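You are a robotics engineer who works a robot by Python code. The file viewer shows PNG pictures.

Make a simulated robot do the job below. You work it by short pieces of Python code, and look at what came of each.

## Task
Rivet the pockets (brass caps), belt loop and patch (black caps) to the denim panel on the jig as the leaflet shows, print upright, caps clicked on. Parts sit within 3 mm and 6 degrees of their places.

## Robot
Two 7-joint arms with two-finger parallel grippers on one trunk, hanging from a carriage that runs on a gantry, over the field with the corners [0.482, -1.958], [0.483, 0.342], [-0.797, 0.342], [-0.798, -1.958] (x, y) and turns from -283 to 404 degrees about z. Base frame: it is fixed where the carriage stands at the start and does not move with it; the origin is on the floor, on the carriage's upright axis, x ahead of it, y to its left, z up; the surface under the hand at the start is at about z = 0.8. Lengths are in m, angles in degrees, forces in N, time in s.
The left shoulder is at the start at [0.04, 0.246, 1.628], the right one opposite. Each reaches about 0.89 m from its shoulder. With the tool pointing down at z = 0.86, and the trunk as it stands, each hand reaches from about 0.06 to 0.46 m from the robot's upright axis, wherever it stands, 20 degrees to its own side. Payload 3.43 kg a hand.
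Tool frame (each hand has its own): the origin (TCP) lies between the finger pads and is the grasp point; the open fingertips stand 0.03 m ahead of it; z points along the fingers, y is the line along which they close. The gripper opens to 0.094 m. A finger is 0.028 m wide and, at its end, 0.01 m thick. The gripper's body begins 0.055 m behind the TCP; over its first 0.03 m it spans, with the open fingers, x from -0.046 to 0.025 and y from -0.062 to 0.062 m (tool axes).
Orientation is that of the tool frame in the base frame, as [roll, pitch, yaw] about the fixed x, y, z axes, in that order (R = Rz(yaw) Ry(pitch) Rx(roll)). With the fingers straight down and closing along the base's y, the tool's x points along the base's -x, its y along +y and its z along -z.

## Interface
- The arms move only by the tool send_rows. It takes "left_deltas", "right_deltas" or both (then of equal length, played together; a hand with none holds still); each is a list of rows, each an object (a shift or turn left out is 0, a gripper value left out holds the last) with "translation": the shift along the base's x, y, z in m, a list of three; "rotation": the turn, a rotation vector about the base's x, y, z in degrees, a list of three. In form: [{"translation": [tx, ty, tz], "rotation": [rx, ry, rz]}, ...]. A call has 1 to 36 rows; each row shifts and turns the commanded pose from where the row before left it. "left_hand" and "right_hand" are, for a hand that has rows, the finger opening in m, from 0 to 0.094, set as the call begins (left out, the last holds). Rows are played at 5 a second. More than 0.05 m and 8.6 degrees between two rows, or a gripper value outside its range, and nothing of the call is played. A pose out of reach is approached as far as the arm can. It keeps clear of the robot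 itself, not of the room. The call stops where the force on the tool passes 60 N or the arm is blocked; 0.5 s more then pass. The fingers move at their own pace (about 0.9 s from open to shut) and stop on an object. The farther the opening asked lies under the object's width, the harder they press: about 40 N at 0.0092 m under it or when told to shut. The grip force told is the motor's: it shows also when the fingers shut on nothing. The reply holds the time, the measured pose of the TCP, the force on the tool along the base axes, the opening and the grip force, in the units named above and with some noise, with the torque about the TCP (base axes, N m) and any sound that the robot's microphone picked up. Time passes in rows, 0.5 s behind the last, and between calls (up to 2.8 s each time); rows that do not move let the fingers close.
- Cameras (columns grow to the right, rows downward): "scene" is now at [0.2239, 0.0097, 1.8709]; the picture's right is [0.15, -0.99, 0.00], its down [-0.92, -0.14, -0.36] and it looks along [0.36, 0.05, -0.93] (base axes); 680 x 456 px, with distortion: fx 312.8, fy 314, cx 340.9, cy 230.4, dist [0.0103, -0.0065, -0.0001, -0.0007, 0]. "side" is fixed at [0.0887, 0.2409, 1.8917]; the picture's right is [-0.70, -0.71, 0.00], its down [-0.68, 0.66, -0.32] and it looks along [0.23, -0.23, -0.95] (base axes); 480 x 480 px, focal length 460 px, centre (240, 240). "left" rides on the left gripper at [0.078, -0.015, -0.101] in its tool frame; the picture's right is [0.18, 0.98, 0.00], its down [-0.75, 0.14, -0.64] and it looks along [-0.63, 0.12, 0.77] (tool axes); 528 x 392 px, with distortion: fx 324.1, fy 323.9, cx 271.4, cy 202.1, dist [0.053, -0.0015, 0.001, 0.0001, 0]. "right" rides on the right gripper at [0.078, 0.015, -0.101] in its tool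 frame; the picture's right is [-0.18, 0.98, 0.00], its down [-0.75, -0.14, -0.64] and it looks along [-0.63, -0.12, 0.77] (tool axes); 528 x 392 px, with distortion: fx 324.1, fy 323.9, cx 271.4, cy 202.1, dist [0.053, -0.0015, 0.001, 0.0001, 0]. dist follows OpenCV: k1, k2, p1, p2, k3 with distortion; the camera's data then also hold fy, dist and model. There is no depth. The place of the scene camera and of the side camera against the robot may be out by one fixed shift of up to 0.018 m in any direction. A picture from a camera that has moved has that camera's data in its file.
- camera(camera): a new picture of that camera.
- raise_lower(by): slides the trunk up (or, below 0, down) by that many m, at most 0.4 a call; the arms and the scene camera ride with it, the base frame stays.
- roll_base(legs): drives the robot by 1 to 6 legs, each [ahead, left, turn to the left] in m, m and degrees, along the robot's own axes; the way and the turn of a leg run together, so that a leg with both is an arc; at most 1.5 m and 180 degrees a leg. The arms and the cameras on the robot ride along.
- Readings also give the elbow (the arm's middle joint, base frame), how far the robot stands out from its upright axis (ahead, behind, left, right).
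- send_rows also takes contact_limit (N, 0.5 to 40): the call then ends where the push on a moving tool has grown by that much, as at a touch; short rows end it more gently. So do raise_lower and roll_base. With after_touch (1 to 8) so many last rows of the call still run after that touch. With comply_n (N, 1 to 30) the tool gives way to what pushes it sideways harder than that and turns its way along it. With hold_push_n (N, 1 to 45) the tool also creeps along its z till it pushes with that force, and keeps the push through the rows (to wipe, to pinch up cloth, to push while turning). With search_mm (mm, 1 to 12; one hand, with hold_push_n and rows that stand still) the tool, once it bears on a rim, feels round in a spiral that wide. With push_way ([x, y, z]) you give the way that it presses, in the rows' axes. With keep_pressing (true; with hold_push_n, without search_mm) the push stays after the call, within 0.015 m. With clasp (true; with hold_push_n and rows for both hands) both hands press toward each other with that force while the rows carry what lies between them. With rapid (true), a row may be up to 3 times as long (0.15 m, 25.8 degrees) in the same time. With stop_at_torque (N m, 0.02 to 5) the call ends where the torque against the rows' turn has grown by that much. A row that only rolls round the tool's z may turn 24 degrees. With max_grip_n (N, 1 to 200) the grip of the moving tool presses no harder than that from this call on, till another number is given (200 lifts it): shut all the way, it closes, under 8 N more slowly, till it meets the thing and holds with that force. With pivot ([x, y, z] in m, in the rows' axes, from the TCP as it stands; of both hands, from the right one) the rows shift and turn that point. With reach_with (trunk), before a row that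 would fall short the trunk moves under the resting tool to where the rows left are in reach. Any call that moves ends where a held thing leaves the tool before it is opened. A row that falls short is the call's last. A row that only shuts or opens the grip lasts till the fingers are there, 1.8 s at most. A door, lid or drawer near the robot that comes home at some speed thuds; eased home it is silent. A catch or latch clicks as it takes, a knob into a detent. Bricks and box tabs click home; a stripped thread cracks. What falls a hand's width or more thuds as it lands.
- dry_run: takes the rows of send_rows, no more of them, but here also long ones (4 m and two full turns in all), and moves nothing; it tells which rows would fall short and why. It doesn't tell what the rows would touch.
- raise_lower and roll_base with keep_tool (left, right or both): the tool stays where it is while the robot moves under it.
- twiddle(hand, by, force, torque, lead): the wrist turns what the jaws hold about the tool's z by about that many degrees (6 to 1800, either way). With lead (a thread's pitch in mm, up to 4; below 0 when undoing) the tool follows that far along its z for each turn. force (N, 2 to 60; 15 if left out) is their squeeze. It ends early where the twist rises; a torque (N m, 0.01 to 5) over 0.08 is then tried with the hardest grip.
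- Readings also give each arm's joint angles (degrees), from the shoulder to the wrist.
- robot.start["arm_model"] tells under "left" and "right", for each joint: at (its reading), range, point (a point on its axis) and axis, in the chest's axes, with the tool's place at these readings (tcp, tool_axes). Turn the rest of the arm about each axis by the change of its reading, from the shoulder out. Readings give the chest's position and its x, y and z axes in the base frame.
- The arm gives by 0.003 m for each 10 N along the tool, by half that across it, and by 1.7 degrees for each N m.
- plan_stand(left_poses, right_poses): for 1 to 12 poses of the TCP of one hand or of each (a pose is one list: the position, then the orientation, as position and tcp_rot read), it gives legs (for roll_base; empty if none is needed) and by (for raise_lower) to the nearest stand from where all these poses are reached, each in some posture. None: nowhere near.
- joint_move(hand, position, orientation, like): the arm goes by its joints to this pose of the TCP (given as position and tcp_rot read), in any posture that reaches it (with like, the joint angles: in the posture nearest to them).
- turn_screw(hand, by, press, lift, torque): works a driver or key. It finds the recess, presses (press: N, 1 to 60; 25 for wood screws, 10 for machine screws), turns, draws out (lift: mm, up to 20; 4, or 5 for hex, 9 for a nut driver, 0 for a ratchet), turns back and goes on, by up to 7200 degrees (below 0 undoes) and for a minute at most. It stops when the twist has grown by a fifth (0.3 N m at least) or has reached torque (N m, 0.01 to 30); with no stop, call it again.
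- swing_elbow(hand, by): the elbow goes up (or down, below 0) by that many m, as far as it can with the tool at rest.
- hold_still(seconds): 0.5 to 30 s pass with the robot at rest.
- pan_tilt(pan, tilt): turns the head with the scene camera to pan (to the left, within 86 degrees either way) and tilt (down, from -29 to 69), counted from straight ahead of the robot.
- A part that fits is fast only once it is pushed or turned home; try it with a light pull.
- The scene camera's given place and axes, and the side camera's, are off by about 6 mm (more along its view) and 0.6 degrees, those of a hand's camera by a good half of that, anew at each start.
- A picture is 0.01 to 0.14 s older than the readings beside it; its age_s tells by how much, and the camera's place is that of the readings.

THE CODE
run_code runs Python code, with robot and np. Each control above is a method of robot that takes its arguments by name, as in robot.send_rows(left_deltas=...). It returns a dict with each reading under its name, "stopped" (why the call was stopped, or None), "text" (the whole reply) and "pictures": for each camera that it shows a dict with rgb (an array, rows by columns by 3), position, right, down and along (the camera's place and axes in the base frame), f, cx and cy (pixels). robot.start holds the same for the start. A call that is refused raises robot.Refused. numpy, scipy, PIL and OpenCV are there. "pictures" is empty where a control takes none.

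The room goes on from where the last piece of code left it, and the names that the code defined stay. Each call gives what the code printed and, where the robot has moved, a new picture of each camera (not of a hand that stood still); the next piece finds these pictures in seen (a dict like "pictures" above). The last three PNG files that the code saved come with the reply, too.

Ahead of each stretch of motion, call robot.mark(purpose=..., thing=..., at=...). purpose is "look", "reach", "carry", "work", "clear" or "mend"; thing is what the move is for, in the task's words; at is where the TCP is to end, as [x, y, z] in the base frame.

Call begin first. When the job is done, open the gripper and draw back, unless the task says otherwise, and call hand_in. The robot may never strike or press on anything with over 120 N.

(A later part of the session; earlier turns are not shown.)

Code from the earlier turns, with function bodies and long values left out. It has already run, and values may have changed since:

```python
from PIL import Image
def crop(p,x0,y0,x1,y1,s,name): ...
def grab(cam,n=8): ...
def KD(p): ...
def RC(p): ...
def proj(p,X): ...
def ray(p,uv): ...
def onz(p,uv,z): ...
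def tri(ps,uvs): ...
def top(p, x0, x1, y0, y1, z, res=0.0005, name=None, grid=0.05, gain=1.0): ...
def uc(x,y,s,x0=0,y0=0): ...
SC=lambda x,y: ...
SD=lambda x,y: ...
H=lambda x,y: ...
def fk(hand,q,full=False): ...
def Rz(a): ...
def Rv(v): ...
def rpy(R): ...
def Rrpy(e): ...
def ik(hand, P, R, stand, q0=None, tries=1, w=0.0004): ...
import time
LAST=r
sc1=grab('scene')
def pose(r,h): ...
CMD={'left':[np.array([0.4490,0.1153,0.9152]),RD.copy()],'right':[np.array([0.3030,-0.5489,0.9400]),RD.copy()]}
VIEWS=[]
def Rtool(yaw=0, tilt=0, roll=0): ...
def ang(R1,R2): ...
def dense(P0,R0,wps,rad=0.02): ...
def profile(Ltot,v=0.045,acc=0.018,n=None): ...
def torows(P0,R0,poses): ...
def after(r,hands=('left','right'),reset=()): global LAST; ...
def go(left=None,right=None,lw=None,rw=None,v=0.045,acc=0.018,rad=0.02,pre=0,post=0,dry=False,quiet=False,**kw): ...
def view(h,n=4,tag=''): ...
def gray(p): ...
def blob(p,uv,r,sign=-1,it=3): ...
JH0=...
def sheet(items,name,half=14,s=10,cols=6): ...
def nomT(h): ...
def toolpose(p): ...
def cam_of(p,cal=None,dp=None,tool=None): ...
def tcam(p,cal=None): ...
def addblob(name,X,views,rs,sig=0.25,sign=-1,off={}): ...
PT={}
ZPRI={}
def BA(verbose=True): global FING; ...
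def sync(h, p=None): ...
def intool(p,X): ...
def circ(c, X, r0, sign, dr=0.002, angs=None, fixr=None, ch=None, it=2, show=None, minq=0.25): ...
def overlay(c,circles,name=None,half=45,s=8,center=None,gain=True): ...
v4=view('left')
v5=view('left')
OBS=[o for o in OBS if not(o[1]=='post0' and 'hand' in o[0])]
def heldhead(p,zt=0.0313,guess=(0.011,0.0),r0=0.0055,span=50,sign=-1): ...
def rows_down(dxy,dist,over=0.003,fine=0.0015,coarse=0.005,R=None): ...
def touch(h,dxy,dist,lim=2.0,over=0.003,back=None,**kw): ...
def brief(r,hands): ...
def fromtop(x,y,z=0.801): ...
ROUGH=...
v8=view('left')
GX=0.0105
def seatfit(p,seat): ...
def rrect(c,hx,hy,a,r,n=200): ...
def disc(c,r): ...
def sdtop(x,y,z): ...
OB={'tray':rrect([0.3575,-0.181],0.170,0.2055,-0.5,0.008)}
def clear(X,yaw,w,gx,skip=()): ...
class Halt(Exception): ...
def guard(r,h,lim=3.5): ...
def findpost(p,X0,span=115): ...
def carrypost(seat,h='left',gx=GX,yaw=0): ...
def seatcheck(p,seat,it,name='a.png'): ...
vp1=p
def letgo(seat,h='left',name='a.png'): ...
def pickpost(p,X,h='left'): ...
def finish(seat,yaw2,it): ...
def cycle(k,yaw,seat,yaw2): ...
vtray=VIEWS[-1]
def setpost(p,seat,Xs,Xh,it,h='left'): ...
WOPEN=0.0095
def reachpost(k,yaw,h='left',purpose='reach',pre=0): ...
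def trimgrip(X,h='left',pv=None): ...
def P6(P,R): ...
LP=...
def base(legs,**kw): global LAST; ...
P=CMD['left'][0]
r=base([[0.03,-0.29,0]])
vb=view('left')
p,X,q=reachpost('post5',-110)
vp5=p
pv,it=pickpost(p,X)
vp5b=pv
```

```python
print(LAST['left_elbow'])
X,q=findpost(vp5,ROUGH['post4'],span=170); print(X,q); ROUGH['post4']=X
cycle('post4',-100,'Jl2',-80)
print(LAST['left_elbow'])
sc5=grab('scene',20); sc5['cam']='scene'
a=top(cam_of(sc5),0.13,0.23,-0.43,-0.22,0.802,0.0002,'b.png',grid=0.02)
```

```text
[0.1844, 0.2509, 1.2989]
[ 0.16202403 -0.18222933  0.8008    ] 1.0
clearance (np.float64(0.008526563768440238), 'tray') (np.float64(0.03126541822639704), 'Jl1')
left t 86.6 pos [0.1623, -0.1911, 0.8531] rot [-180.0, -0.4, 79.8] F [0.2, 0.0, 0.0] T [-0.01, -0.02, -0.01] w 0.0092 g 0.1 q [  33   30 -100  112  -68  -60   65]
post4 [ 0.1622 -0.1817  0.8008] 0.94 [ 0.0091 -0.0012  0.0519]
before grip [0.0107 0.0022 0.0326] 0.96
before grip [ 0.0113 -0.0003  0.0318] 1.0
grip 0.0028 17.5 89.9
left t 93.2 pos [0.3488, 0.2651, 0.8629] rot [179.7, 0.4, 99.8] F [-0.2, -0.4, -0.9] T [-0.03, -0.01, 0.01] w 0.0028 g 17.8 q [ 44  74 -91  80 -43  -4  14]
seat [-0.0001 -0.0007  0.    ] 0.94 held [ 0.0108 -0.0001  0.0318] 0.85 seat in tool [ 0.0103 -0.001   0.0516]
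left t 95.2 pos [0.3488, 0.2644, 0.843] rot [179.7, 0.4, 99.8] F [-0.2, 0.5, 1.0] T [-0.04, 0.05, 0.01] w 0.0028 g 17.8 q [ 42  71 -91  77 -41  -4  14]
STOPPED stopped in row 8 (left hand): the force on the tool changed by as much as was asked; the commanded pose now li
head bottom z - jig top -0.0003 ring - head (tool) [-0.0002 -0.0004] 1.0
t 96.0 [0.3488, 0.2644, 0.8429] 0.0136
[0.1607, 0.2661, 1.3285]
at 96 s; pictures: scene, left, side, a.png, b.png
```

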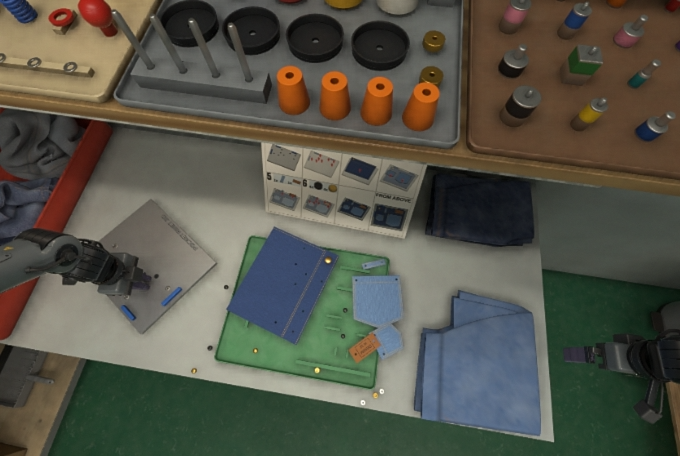

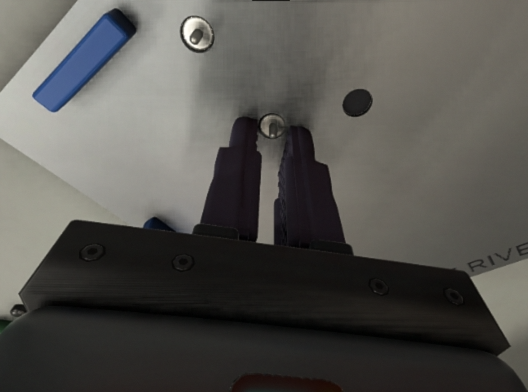

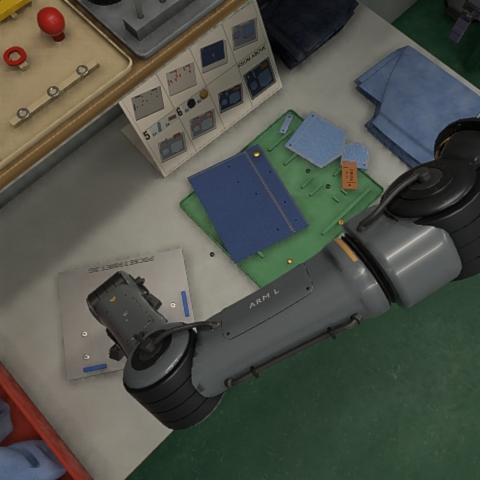

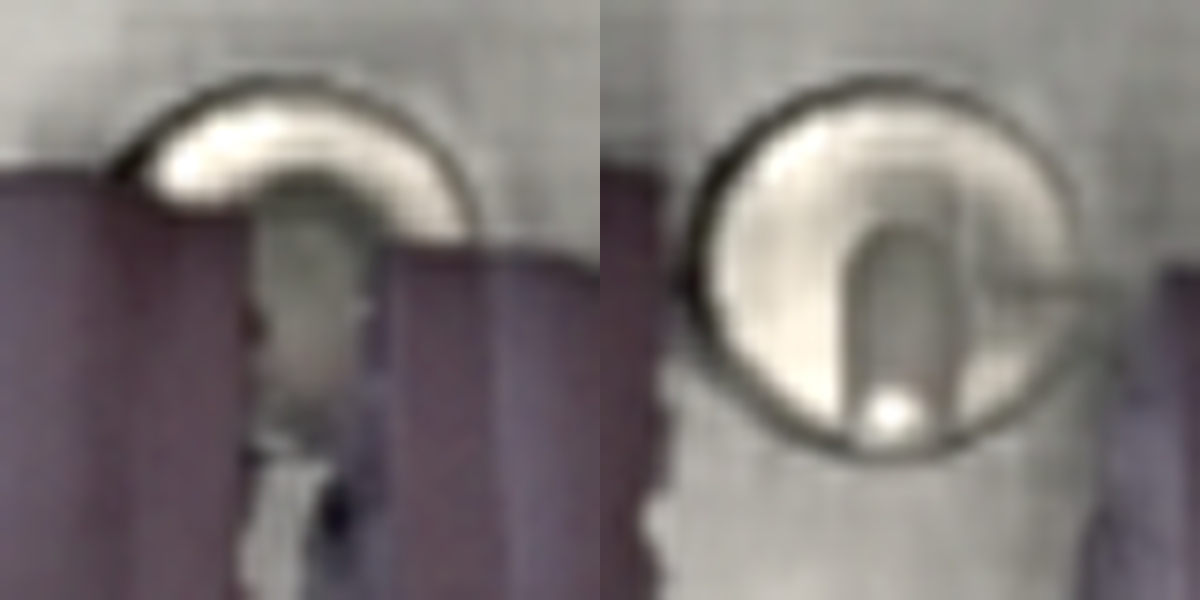

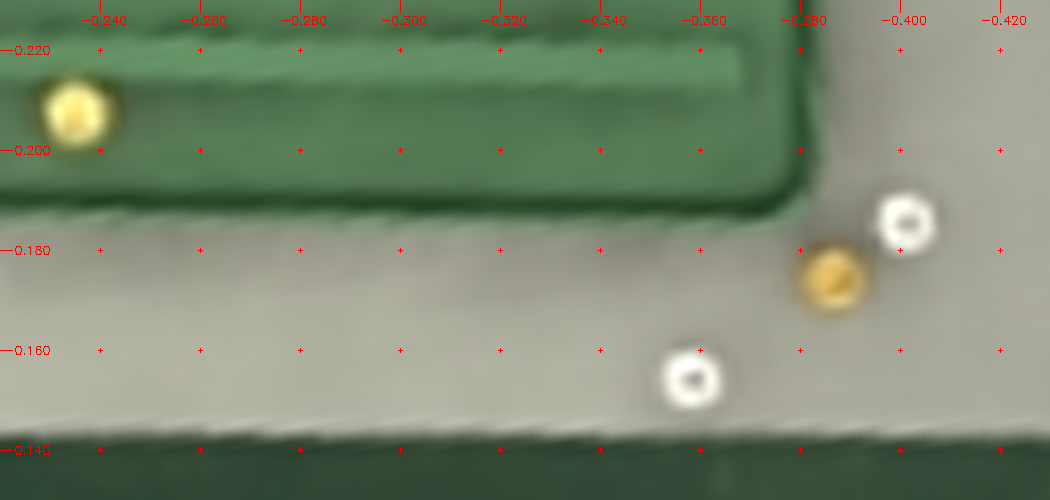

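```python
ROUGH['post7']=np.array([0.154,-0.3583,0.801]); ROUGH['post6']=np.array([0.1855,-0.401,0.801]); ROUGH['br3']=np.array([0.174,-0.387,0.804])
for k in ('post6','post7','br3'): OB[k]=disc(ROUGH[k],0.0063)
for k in ('post6','post7'): print(k,[(y,round(float(clear(ROUGH[k],y,0.0095,GX,(k,))[0])*1000,1)) for y in range(-130,41,10)])
for k in ('Jc2','Jp1'): print(k,[(y,round(float(clear(PT[k],y,0.014,GX,(k,))[0])*1000,1)) for y in range(-130,41,20)])
p,X,q=reachpost('post7',0)
vp7=p
crop(p,130,60,330,200,6,'a.png')
```

```text
post6 [(-130, -3.1), (-120, -2.1), (-110, -0.7), (-100, 1.5), (-90, 3.7), (-80, 5.5), (-70, 6.7), (-60, 4.6), (-50, 2.7), (-40, 1.5), (-30, 1.2), (-20, 1.6), (-10, 1.3), (0, 0.0), (10, -3.4), (20, -5.7), (30, -7.3), (40, -8.5)]
post7 [(-130, 11.7), (-120, 9.6), (-110, 6.6), (-100, 2.7), (-90, -0.2), (-80, 0.5), (-70, 2.5), (-60, 3.6), (-50, 3.6), (-40, 2.5), (-30, 0.4), (-20, -0.0), (-10, 2.8), (0, 6.7), (10, 4.5), (20, 3.0), (30, 2.5), (40, 2.7)]
Jc2 [(-130, 20.6), (-110, 22.0), (-90, 17.5), (-70, 20.6), (-50, 27.9), (-30, 30.1), (-10, 26.5), (10, 22.0), (30, 20.7)]
Jp1 [(-130, 11.6), (-110, 7.0), (-90, 11.7), (-70, 17.9), (-50, 19.6), (-30, 19.8), (-10, 23.5), (10, 29.4), (30, 33.3)]
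Traceback (most recent call last):
  File "code37", line 6, in <module>
    p,X,q=reachpost('post7',0)
          ~~~~~~~~~^^^^^^^^^^^
  File "code31", line 7, in reachpost
    if 'every row is in reach' not in d: raise Halt(d)
                                         ^^^^^^^^^^^^^
Halt: left hand would fall short: row 16, 17 (row 16: joint 5, 7 at its end (1 is at the shoulder); short by 0.034 m and 4.0 degrees; another posture of the arm reaches the last pose; with reach_with the robot looks for a place from which the rows are in reach)
at 96 s; pictures: scene, side
```

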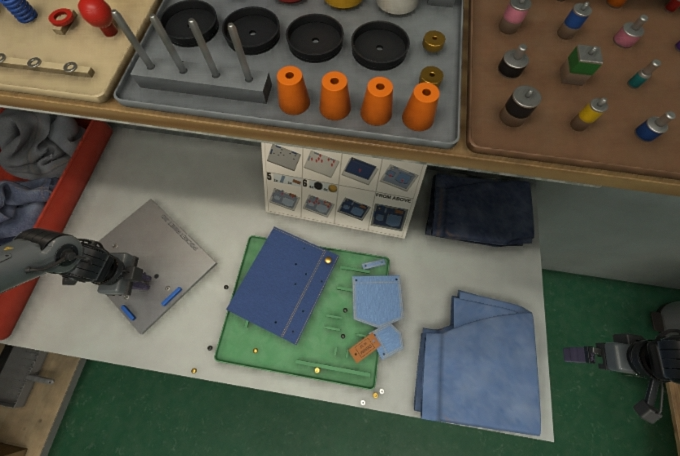

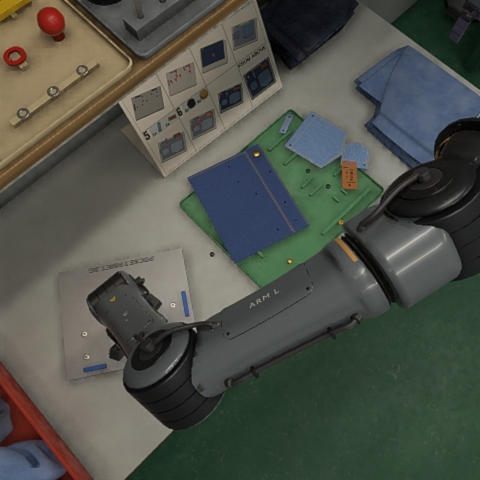

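```python
p,X,q=reachpost('post7',-118)
vp7=p
crop(p,200,60,400,200,6,'a.png')
```

```text
left t 100.3 pos [0.1476, -0.3669, 0.8515] rot [179.9, -0.3, 62.5] F [-0.3, -0.8, -0.1] T [-0.04, 0.01, 0.01] w 0.0091 g 0.1 q [  48  -10 -120   89  -70  -42   76]
post7 [ 0.1539 -0.3596  0.8008] 1.0 [0.0093 0.0016 0.0509]
at 100 s; pictures: scene, left, side, a.png
```

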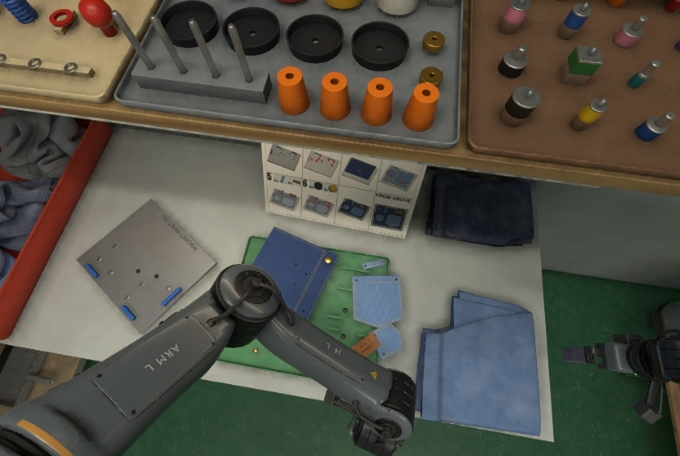

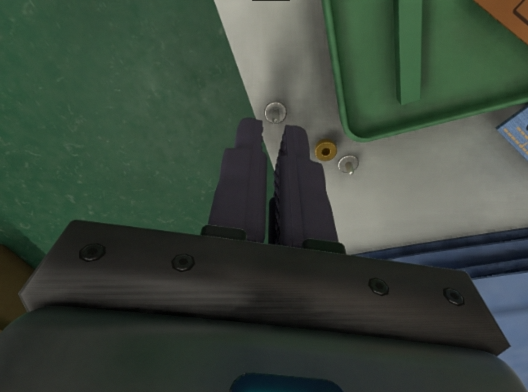

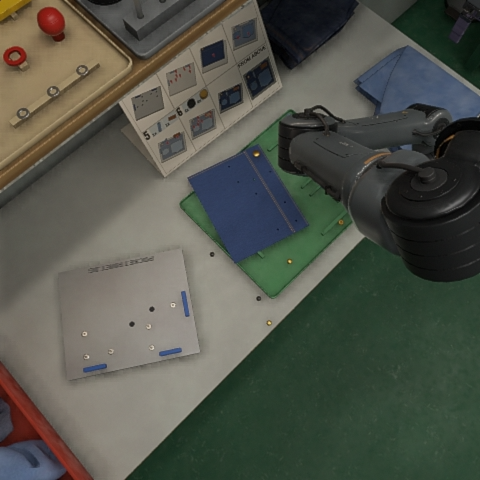

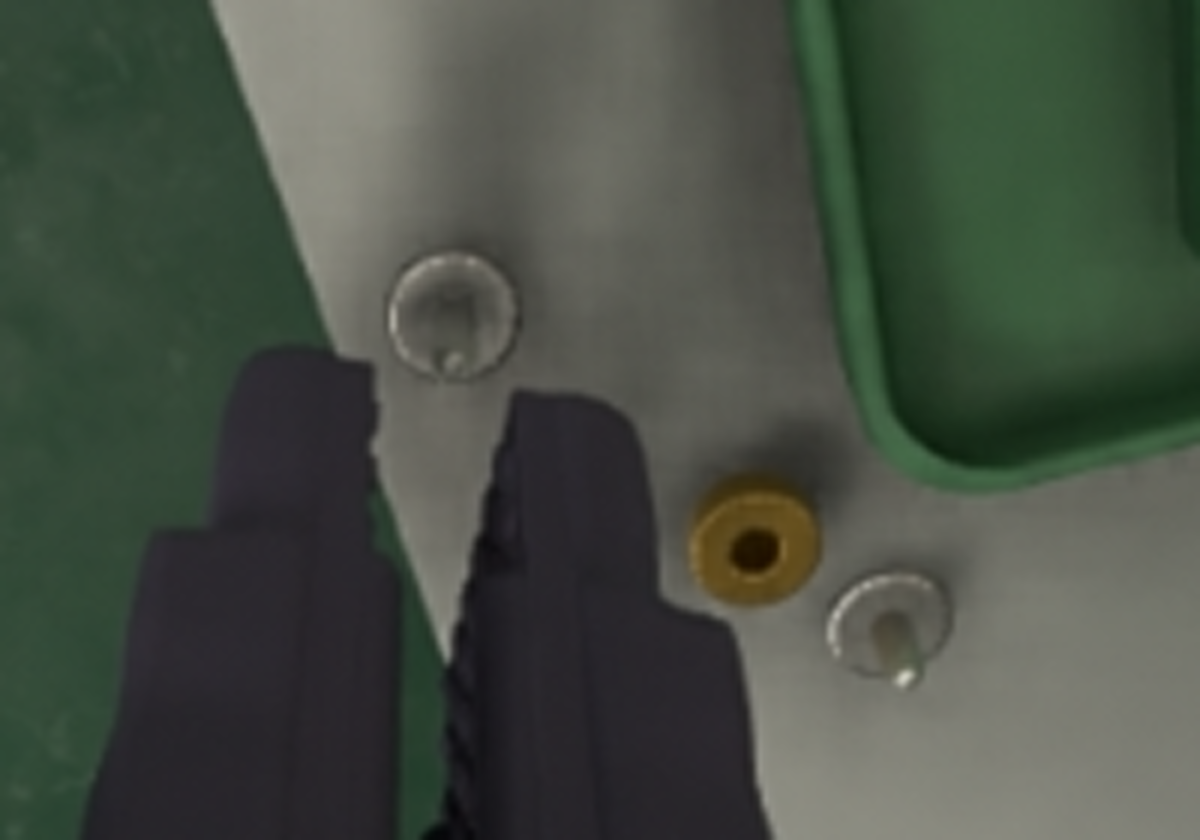

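```python
_go=go
def go(left=None,right=None,**kw):
    if not kw.get('dry') and not kw.pop('nocheck',False) and (left or right):
        k2={k:kw[k] for k in ('v','acc','rad','pre','post') if k in kw}
        d=_go(left=left,right=right,dry=True,**k2)
        if 'every row is in reach' not in d or 'fall short' in d: raise Halt(d)
    return _go(left=left,right=right,**kw)
X6,q=findpost(vp7,ROUGH['post6'],span=170); print(X6,q); ROUGH['post6']=X6
pv,it=pickpost(p,X); del OB['post7']
vp7b=pv
finish('Jc2',-100,it)
```

```text
[ 0.18504617 -0.40182967  0.8008    ] 0.6086956521739131
before grip [ 0.0098 -0.0002  0.0327] 0.96
grip 0.0031 13.7 103.0
left t 107.3 pos [0.3697, 0.2355, 0.86] rot [-179.8, 0.3, 79.7] F [-0.1, 0.4, 1.4] T [0.01, 0.0, -0.01] w 0.0031 g 14.0 q [  67   68 -120   82  -37   -2    5]
seat [ 0.0001 -0.0005  0.    ] 0.98 held [ 0.0096 -0.0004  0.0327] 0.65 seat in tool [0.0082 0.0007 0.0489]
left t 109.5 pos [0.3712, 0.233, 0.8429] rot [-179.8, 0.3, 79.7] F [-0.5, 1.0, 0.1] T [0.01, 0.0, -0.02] w 0.0031 g 14.5 q [  64   66 -120   79  -35   -1    5]
STOPPED stopped in row 7 (left hand): the force on the tool changed by as much as was asked; the commanded pose now li
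head bottom z - jig top -0.0016 ring - head (tool) [ 0.0006 -0.0002] 1.0
t 110.2 [0.3712, 0.233, 0.8429] 0.0139
at 110 s; pictures: scene, left, side, a.png
```

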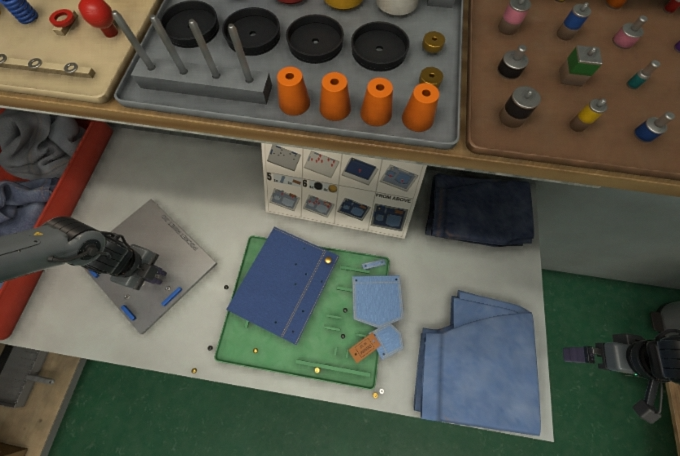

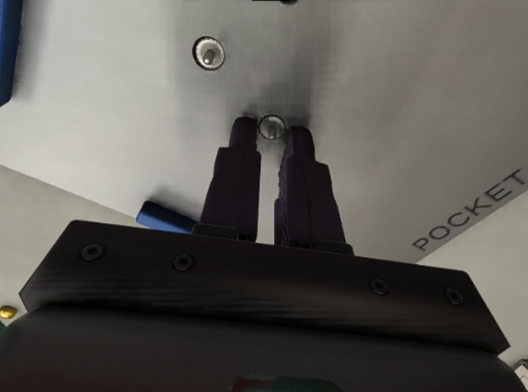

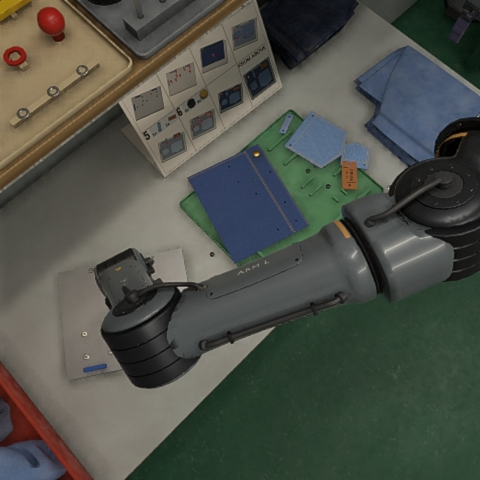

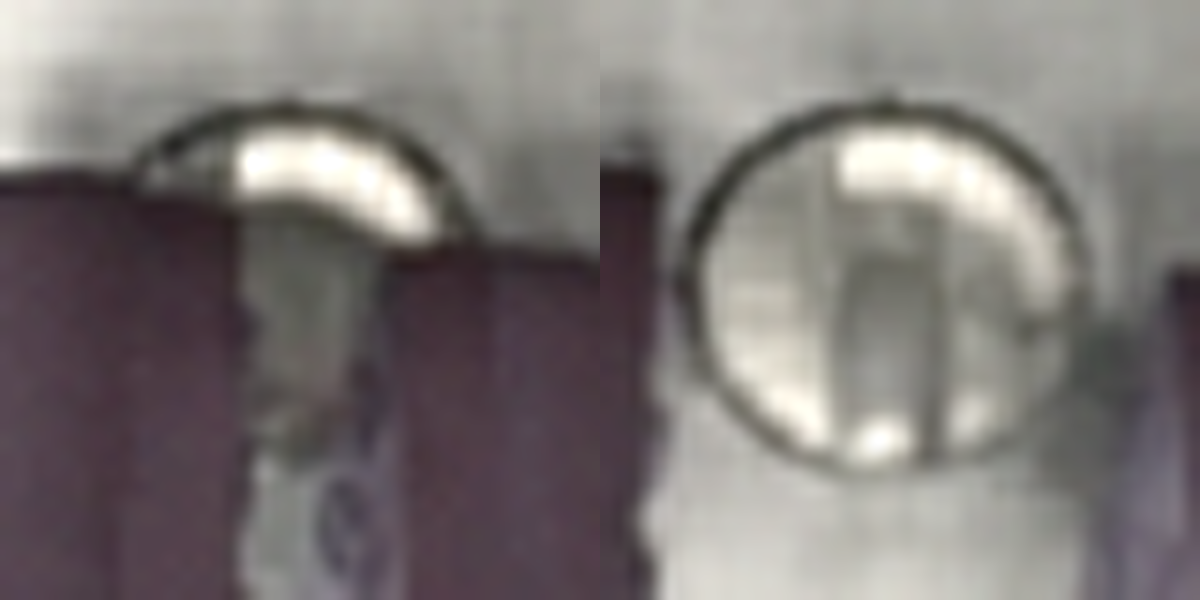

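```python
print(LAST['left_elbow'])
top(cam_of(vp7),0.14,0.23,-0.44,-0.35,0.803,0.00015,'b.png',grid=0.01)
OB['post6']=disc(ROUGH['post6'],0.0063)
p,X,q=reachpost('post6',-72)
vp6=p
print(LAST['left_elbow'])
crop(p,180,20,380,170,6,'a.png')
```

```text
[0.21, 0.2511, 1.3429]
left t 115.0 pos [0.1874, -0.4122, 0.8529] rot [-179.9, 0.0, 107.8] F [0.2, 0.0, -0.3] T [-0.01, 0.0, 0.01] w 0.011 g 0.0 q [  46  -14 -113   78  -70  -40  112]
post6 [ 0.1854 -0.4016  0.8008] 0.79 [0.0103 0.0011 0.0517]
[0.2908, -0.1528, 1.1982]
at 115 s; pictures: scene, left, side, b.png, a.png
```

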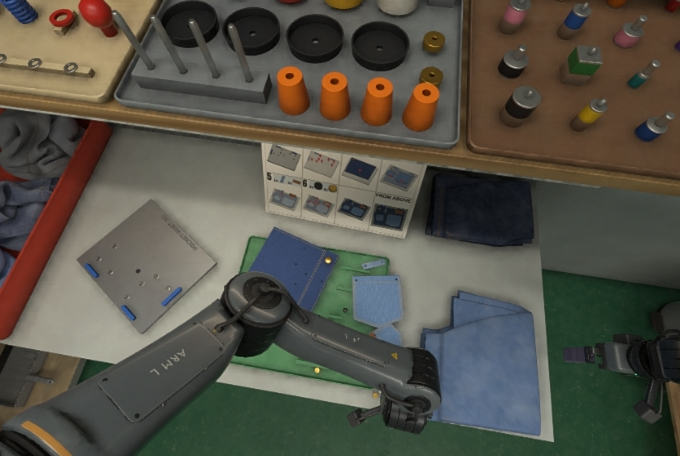

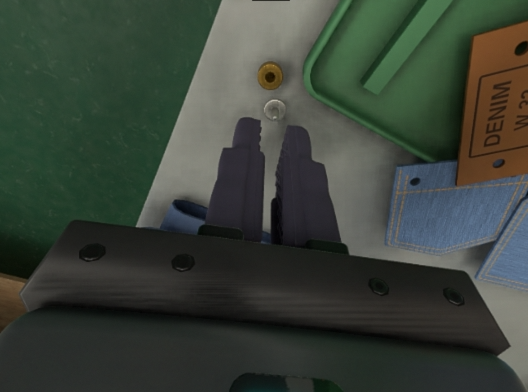

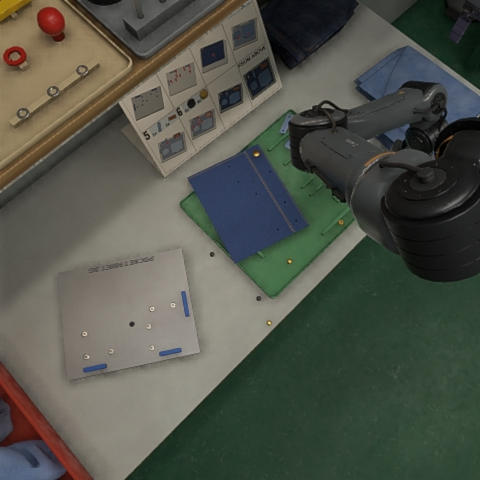

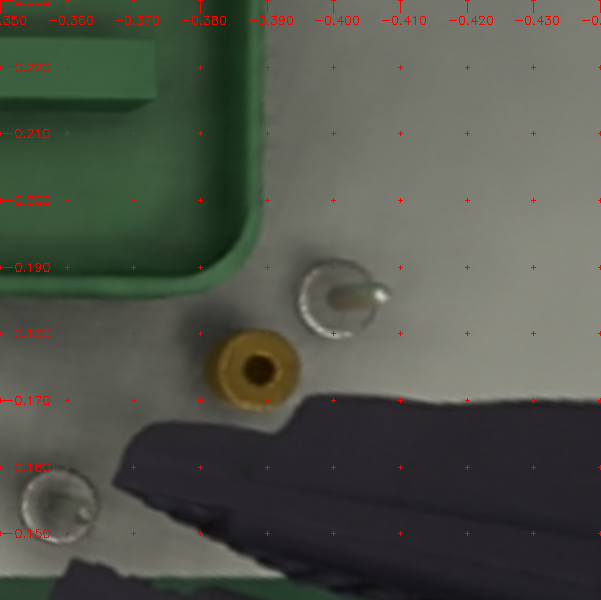

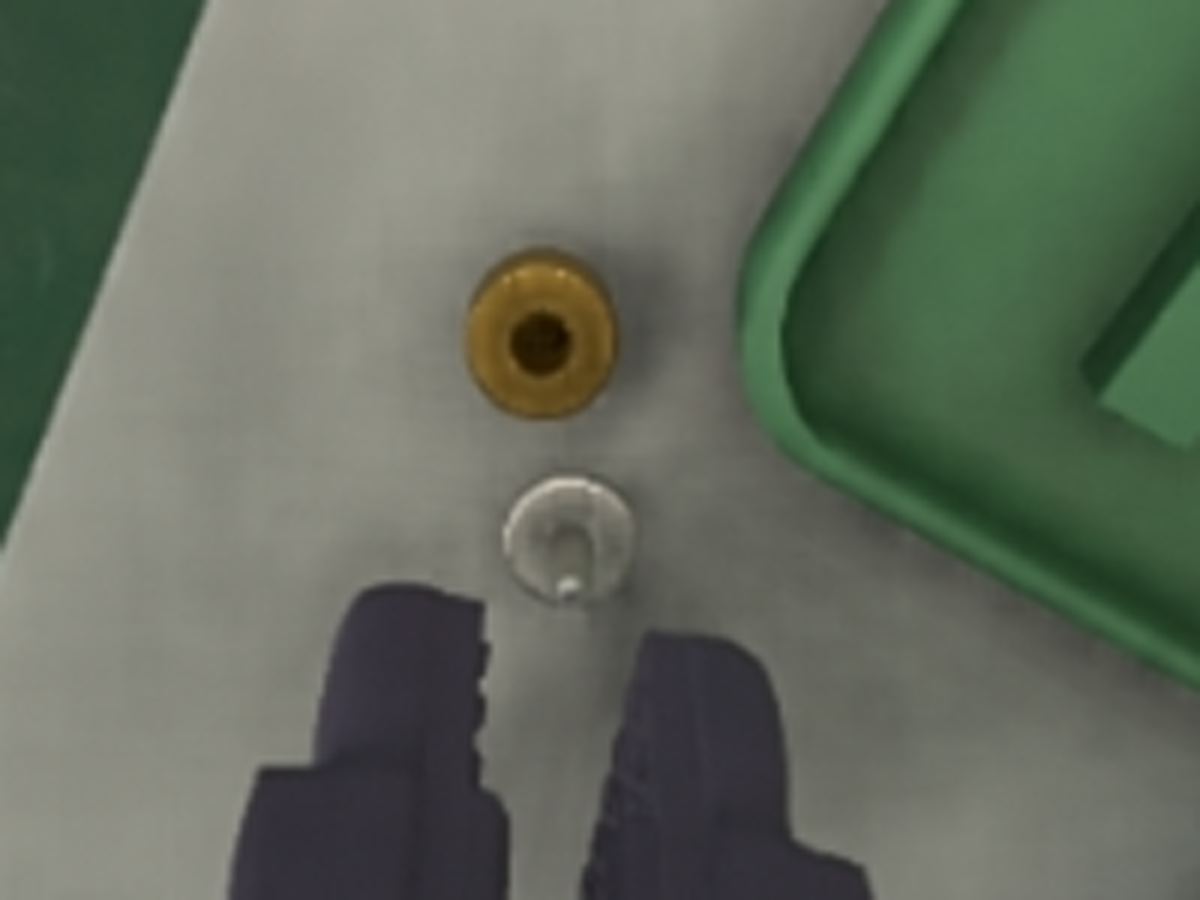

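```python
pv,it=pickpost(p,X); del OB['post6']
vp6b=pv
finish('Jp1',-60,it)
print(LAST['left_elbow'])
crop(vp6b,330,0,528,300,4,'b.png')
```

```text
before grip [ 0.0104 -0.0004  0.0333] 1.0
grip 0.003 17.0 117.9
left t 122.6 pos [0.384, 0.2916, 0.8625] rot [180.0, -0.4, 120.0] F [-0.5, 0.4, -0.2] T [0.01, 0.0, 0.0] w 0.003 g 17.1 q [  68   67 -123   71  -36    6   41]
seat [ 0.0003 -0.0005  0.    ] 0.85 held [ 0.0105 -0.0005  0.0333] 0.69 seat in tool [ 0.0085 -0.0021  0.0515]
left t 124.2 pos [0.3807, 0.2886, 0.8455] rot [180.0, -0.4, 120.0] F [0.0, -0.5, 0.7] T [-0.02, -0.01, -0.03] w 0.003 g 17.1 q [  65   65 -123   69  -34    7   41]
STOPPED stopped in row 6 (left hand): the force on the tool changed by as much as was asked; the commanded pose now li
head bottom z - jig top 0.0006 ring - head (tool) [0.0003 0.0011] 1.0
t 125.0 [0.3806, 0.289, 0.8455] 0.0135
[0.2154, 0.2519, 1.3435]
at 125 s; pictures: scene, left, side, a.png, b.png
```

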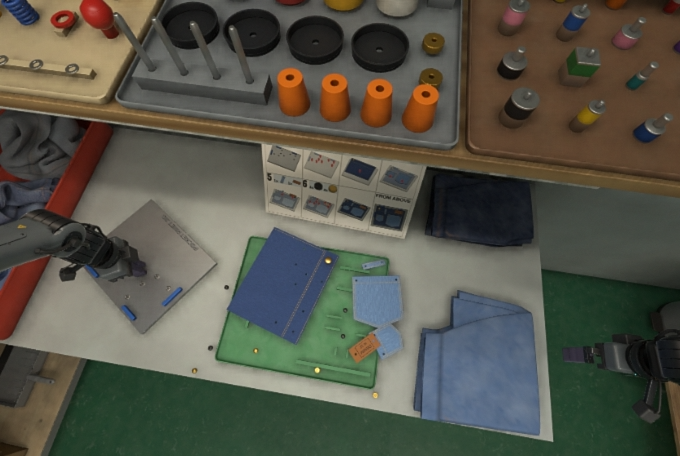

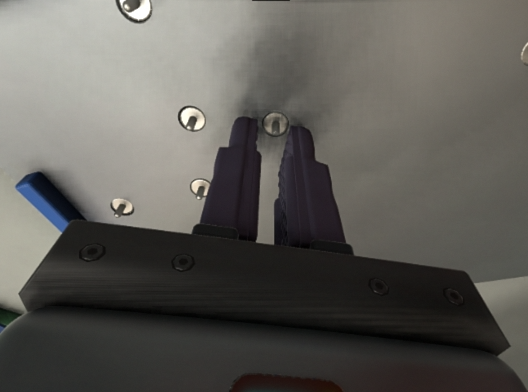

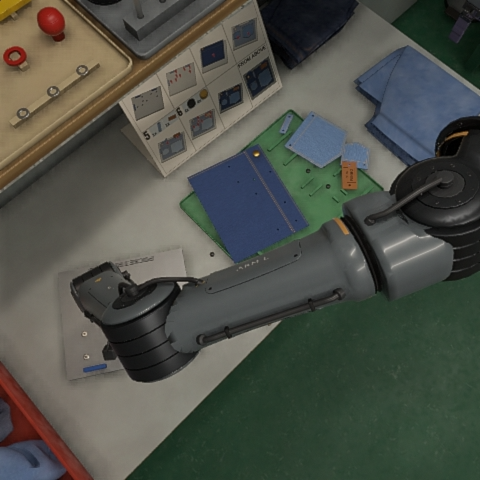

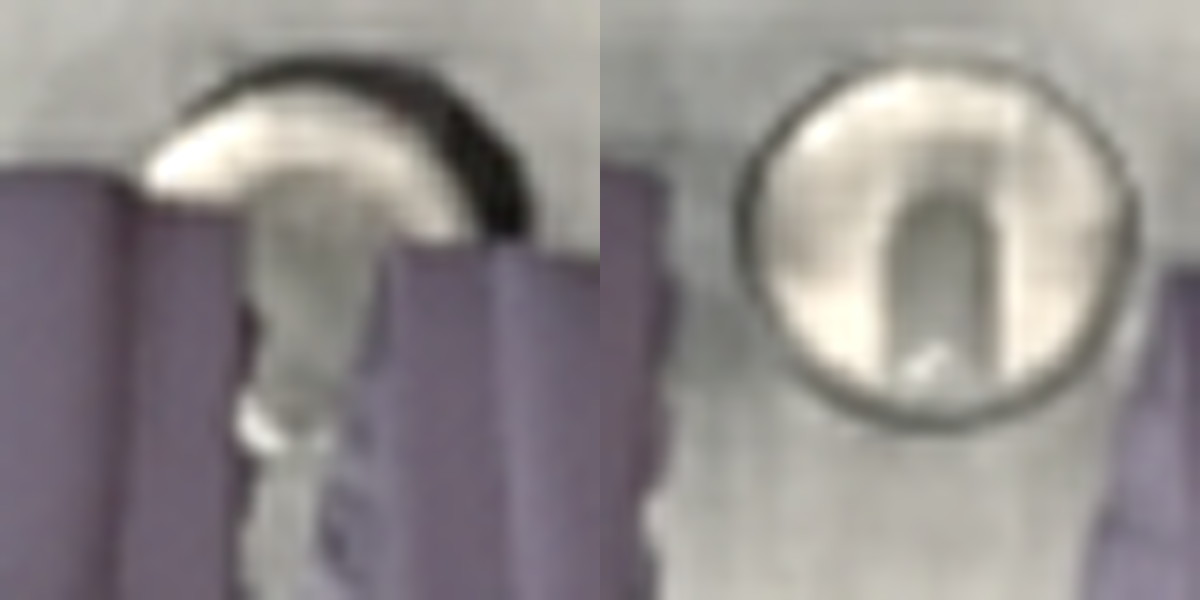

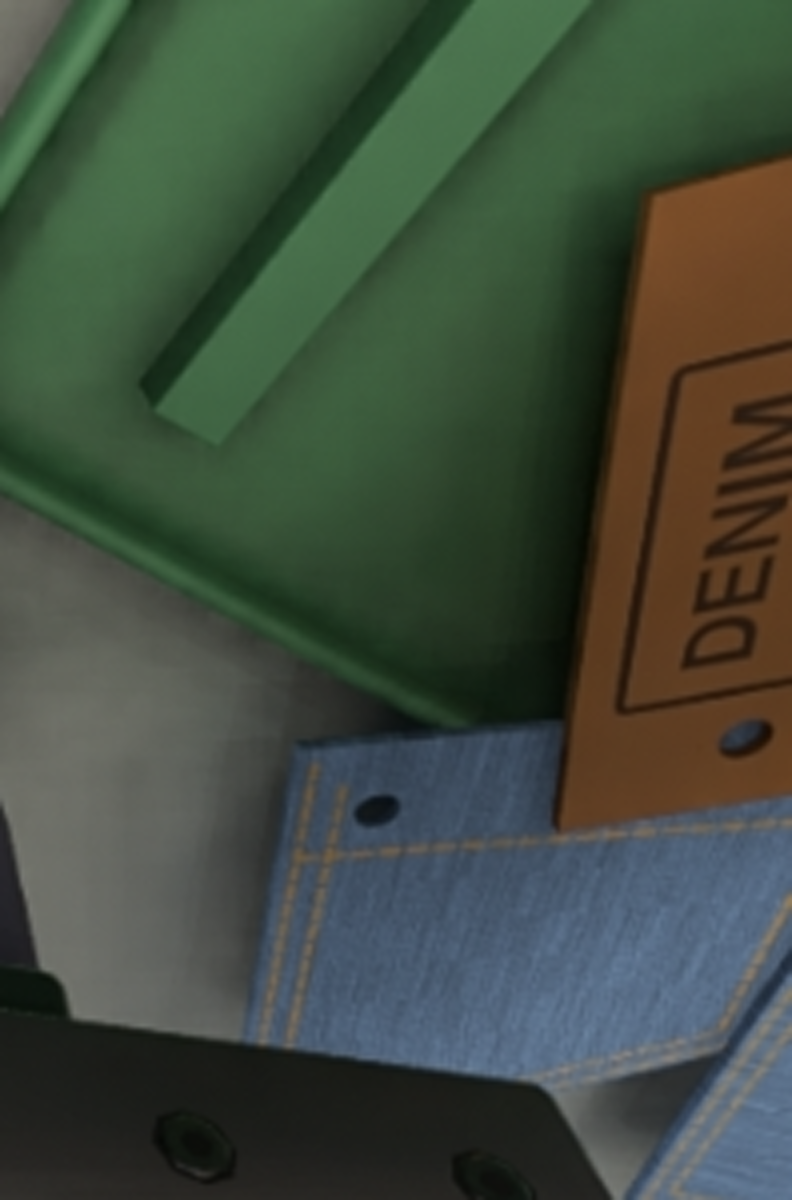

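```python
for v in VIEWS: print(v['id'],np.round(v['cmd'][0],3),round(float(rpy(v['cmd'][1])[2])%360-180),v['w'],end=' | ')
print()
have=set((id(o[0]),o[1]) for o in OBS); added=[]
def visible(c,X,m=16):
    uv=proj(c,X)[0]; d=(np.array(X)-c['position'])@c['along']
    return d>0 and m<uv[0]<528-m and m<uv[1]<215+(uv[0]-80)*0.125-m
for v in VIEWS:
    c=cam_of(v)
    for k in JH0:
        n='J'+k
        if (id(v),n) in have or not visible(c,PT[n]): continue
        uv=proj(c,PT[n])[0]; g=gray(v)[int(uv[1])-3:int(uv[1])+4,int(uv[0])-3:int(uv[0])+4]
        X,rr,q=circ(c,PT[n],0.0065,1)
        if q>0.9 and abs(rr-0.0065)<0.00015 and g.std()<6 and g.mean()<70:
            OBS.append((v,n,proj(c,X)[0],0.25)); added.append((v['id'],n))
print(added)
for v,k in ((v8,'post1'),(vp1,'post1'),(v8,'post2'),(vtray,'post3'),(VIEWS[21],'post3'),(vp5,'post4'),(vp5b,'post4'),(vp7,'post6'),(vp6,'post6'),(vp6b,'post6')):
    X,q=findpost(v,ROUGH[k],span=170 if v is not vp6b else 60)
    if q>0.55: OBS.append((v,k,proj(cam_of(v),X)[0],0.4)); ZPRI[k]=(0.8008,0.0006)
for v in (v4,v5): pass
t=time.time(); BA(); print(time.time()-t)
```

```text
0 [0.297 0.078 0.885] 0 0.0298 | 1 [0.297 0.071 0.845] 0 0.0216 | 2 [0.296 0.071 0.833] 0 0.0216 | 3 [0.297 0.071 0.832] 0 0.0025 | 4 [0.446 0.393 0.864] 0 0.0025 | 5 [0.447 0.39  0.842] 0 0.0025 | 6 [0.447 0.391 0.842] 0 0.0157 | 7 [0.184 0.035 0.852] 0 0.0197 | 8 [0.184 0.035 0.842] 0 0.019 | 9 [0.404 0.425 0.855] 0 0.0 | 10 [0.18  0.043 0.854] 50 0.0111 | 11 [0.179 0.042 0.833] 50 0.0111 | 12 [0.403 0.422 0.862] 10 0.0027 | 13 [0.402 0.421 0.845] 10 0.0027 | 14 [0.403 0.422 0.844] 10 0.0137 | 15 [ 0.162 -0.061  0.854] 0 0.0108 | 16 [ 0.161 -0.061  0.833] 0 0.0108 | 17 [ 0.162 -0.061  0.833] 0 0.0108 | 18 [0.354 0.204 0.862] 15 0.0024 | 19 [0.353 0.203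 0.843] 15 0.0024 | 20 [0.353 0.204 0.842] 15 0.0137 | 21 [ 0.161 -0.137  0.854] -95 0.0133 | 22 [ 0.161 -0.138  0.833] -95 0.0134 | 23 [ 0.161 -0.137  0.833] -95 0.0134 | 24 [0.315 0.297 0.862] -25 0.0027 | 25 [0.316 0.297 0.842] -26 0.0027 | 26 [0.316 0.297 0.842] -26 0.0138 | 27 [0.345 0.007 0.885] -25 0.009 | 28 [ 0.164 -0.221  0.853] -110 0.009 | 29 [ 0.164 -0.22   0.833] -110 0.009 | 30 [0.367 0.363 0.862] -70 0.0026 | 31 [0.368 0.363 0.842] -70 0.0026 | 32 [0.368 0.364 0.842] -70 0.0138 | 33 [ 0.16  -0.193  0.853] -100 0.0092 | 34 [ 0.16  -0.192  0.833] -100 0.0092 | 35 [ 0.16  -0.192  0.833] -100 0.0092 | 36 [0.348 0.264 0.862] -80 0.0028 | 37 [0.349 0.264 0.843] -80 0.0028 | 38 [0.349 0.264 0.843] -80 0.0136 | 39 [ 0.149 -0.368  0.853] -118 0.0091 | 40 [ 0.149 -0.369  0.833] -117 0.0091 | 41 [0.37  0.234 0.862] -100 0.0031 | 42 [0.371 0.233 0.843] -100 0.0031 | 43 [0.371 0.233 0.843] -100 0.0139 | 44 [ 0.188 -0.412  0.853] -72 0.011 | 45 [ 0.189 -0.412  0.833] -72 0.0097 | 46 [0.383 0.29  0.862] -60 0.003 | 47 [0.381 0.289 0.846] -60 0.003 | 48 [0.381 0.289 0.845] -60 0.0135 | 
[(5, 'Jt2'), (6, 'Jt2'), (9, 'Jt1'), (18, 'Jl2'), (18, 'Jl1'), (18, 'Jp1'), (19, 'Jl2'), (19, 'Jl1'), (19, 'Jp1'), (24, 'Jt1'), (25, 'Jt1'), (26, 'Jt1'), (36, 'Jp1'), (37, 'Jp1'), (38, 'Jp1')]
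cost 61.025825597668984 480 fing [13.8  30.16  0.78] ZJ 0.811 +- 0.0007
left [ 2.43  2.34 -6.91  0.31 -0.08 -0.04] [0.36 0.27 0.71 0.09 0.11 0.07]
right [-3.52  1.58  5.92 -0.2   0.23  0.02] [0.56 0.88 0.76 0.29 0.2  0.18]
scene [ 7.59 -3.09 -9.07 -0.39  0.3   0.22] [3.78 2.89 1.99 0.17 0.24 0.09]
side [  0.85  -6.33 -14.25  -0.13   0.07   0.06] [6.2  4.37 2.72 0.22 0.34 0.09]
JFL [0.5949 0.346  0.811 ] [1.  0.9 0.7]
JFR [0.4338 0.0935 0.811 ] [0.6 0.5 0.7]
Jc1 [0.3447 0.2011 0.811 ] [0.3 0.3 0.7]
Jc2 [0.3717 0.2434 0.8109] [0.3 0.3 0.7]
Jl1 [0.3054 0.301  0.811 ] [0.2 0.2 0.7]
Jl2 [0.3459 0.2752 0.811 ] [0.2 0.2 0.7]
Jp1 [0.3776 0.2987 0.811 ] [0.2 0.2 0.7]
Jp2 [0.4366 0.3914 0.811 ] [0.3 0.2 0.7]
Jt1 [0.3634 0.373  0.811 ] [0.3 0.2 0.7]
Jt2 [0.3933 0.4203 0.811 ] [0.3 0.2 0.7]
blk0 [0.3736 0.0498 0.8006] [1.  0.7 3.7]
blk1 [0.2164 0.0458 0.7997] [0.6 0.7 3.7]
blk2 [ 0.3655 -0.2887  0.8011] [1.  1.3 2.9]
blk3 [ 0.2993 -0.293   0.802 ] [1.1 2.1 4.9]
loopH1 [ 0.4932 -0.3258  0.8078] [1.4 1.5 3.2]
panBL [0.3135 0.0243 0.8119] [1.1 0.5 2. ]
panFL [ 0.5618 -0.0434  0.8169] [1.3 1.  2. ]
panH1 [ 0.5122 -0.1443  0.8141] [1.3 1.6 3.1]
pokH1 [ 0.4487 -0.3058  0.8091] [1.2 1.4 3. ]
post0 [0.2868 0.0706 0.8007] [0.4 0.2 0.6]
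post1 [0.1726 0.0338 0.8021] [0.5 0.5 1. ]
post2 [ 0.1504 -0.0598  0.8033] [0.8 1.2 2.1]
post3 [ 0.1614 -0.1258  0.8024] [0.6 0.5 1.1]
post4 [ 0.1626 -0.1817  0.8029] [0.4 0.6 1.7]
post6 [ 0.1849 -0.4006  0.803 ] [0.4 0.8 1.4]
('fing', 'left', -1, -1, array([0.17, 1.  ]))
21.050082445144653
at 125 s; pictures: none, as the robot has not moved
```

```python
sc6=grab('scene',20); sc6['cam']='scene'; sd6=grab('side',20); sd6['cam']='side'
print(LAST['chest position'],LAST['robot x, y, heading'],LAST['chest axes'])
crop(sc6,200,100,460,280,4.5,'a.png')
crop(sc1,330,90,590,270,4.5,'b.png')
crop(sd6,90,0,300,200,5,'c.png')
```

```text
[0.0292, -0.2907, 1.4319] [0.03, -0.2892, 0.0] [[1.0, 0.0, 0.0], [0.0, 1.0, 0.0], [0.0, 0.0, 1.0]]
at 125 s; pictures: a.png, b.png, c.png
```

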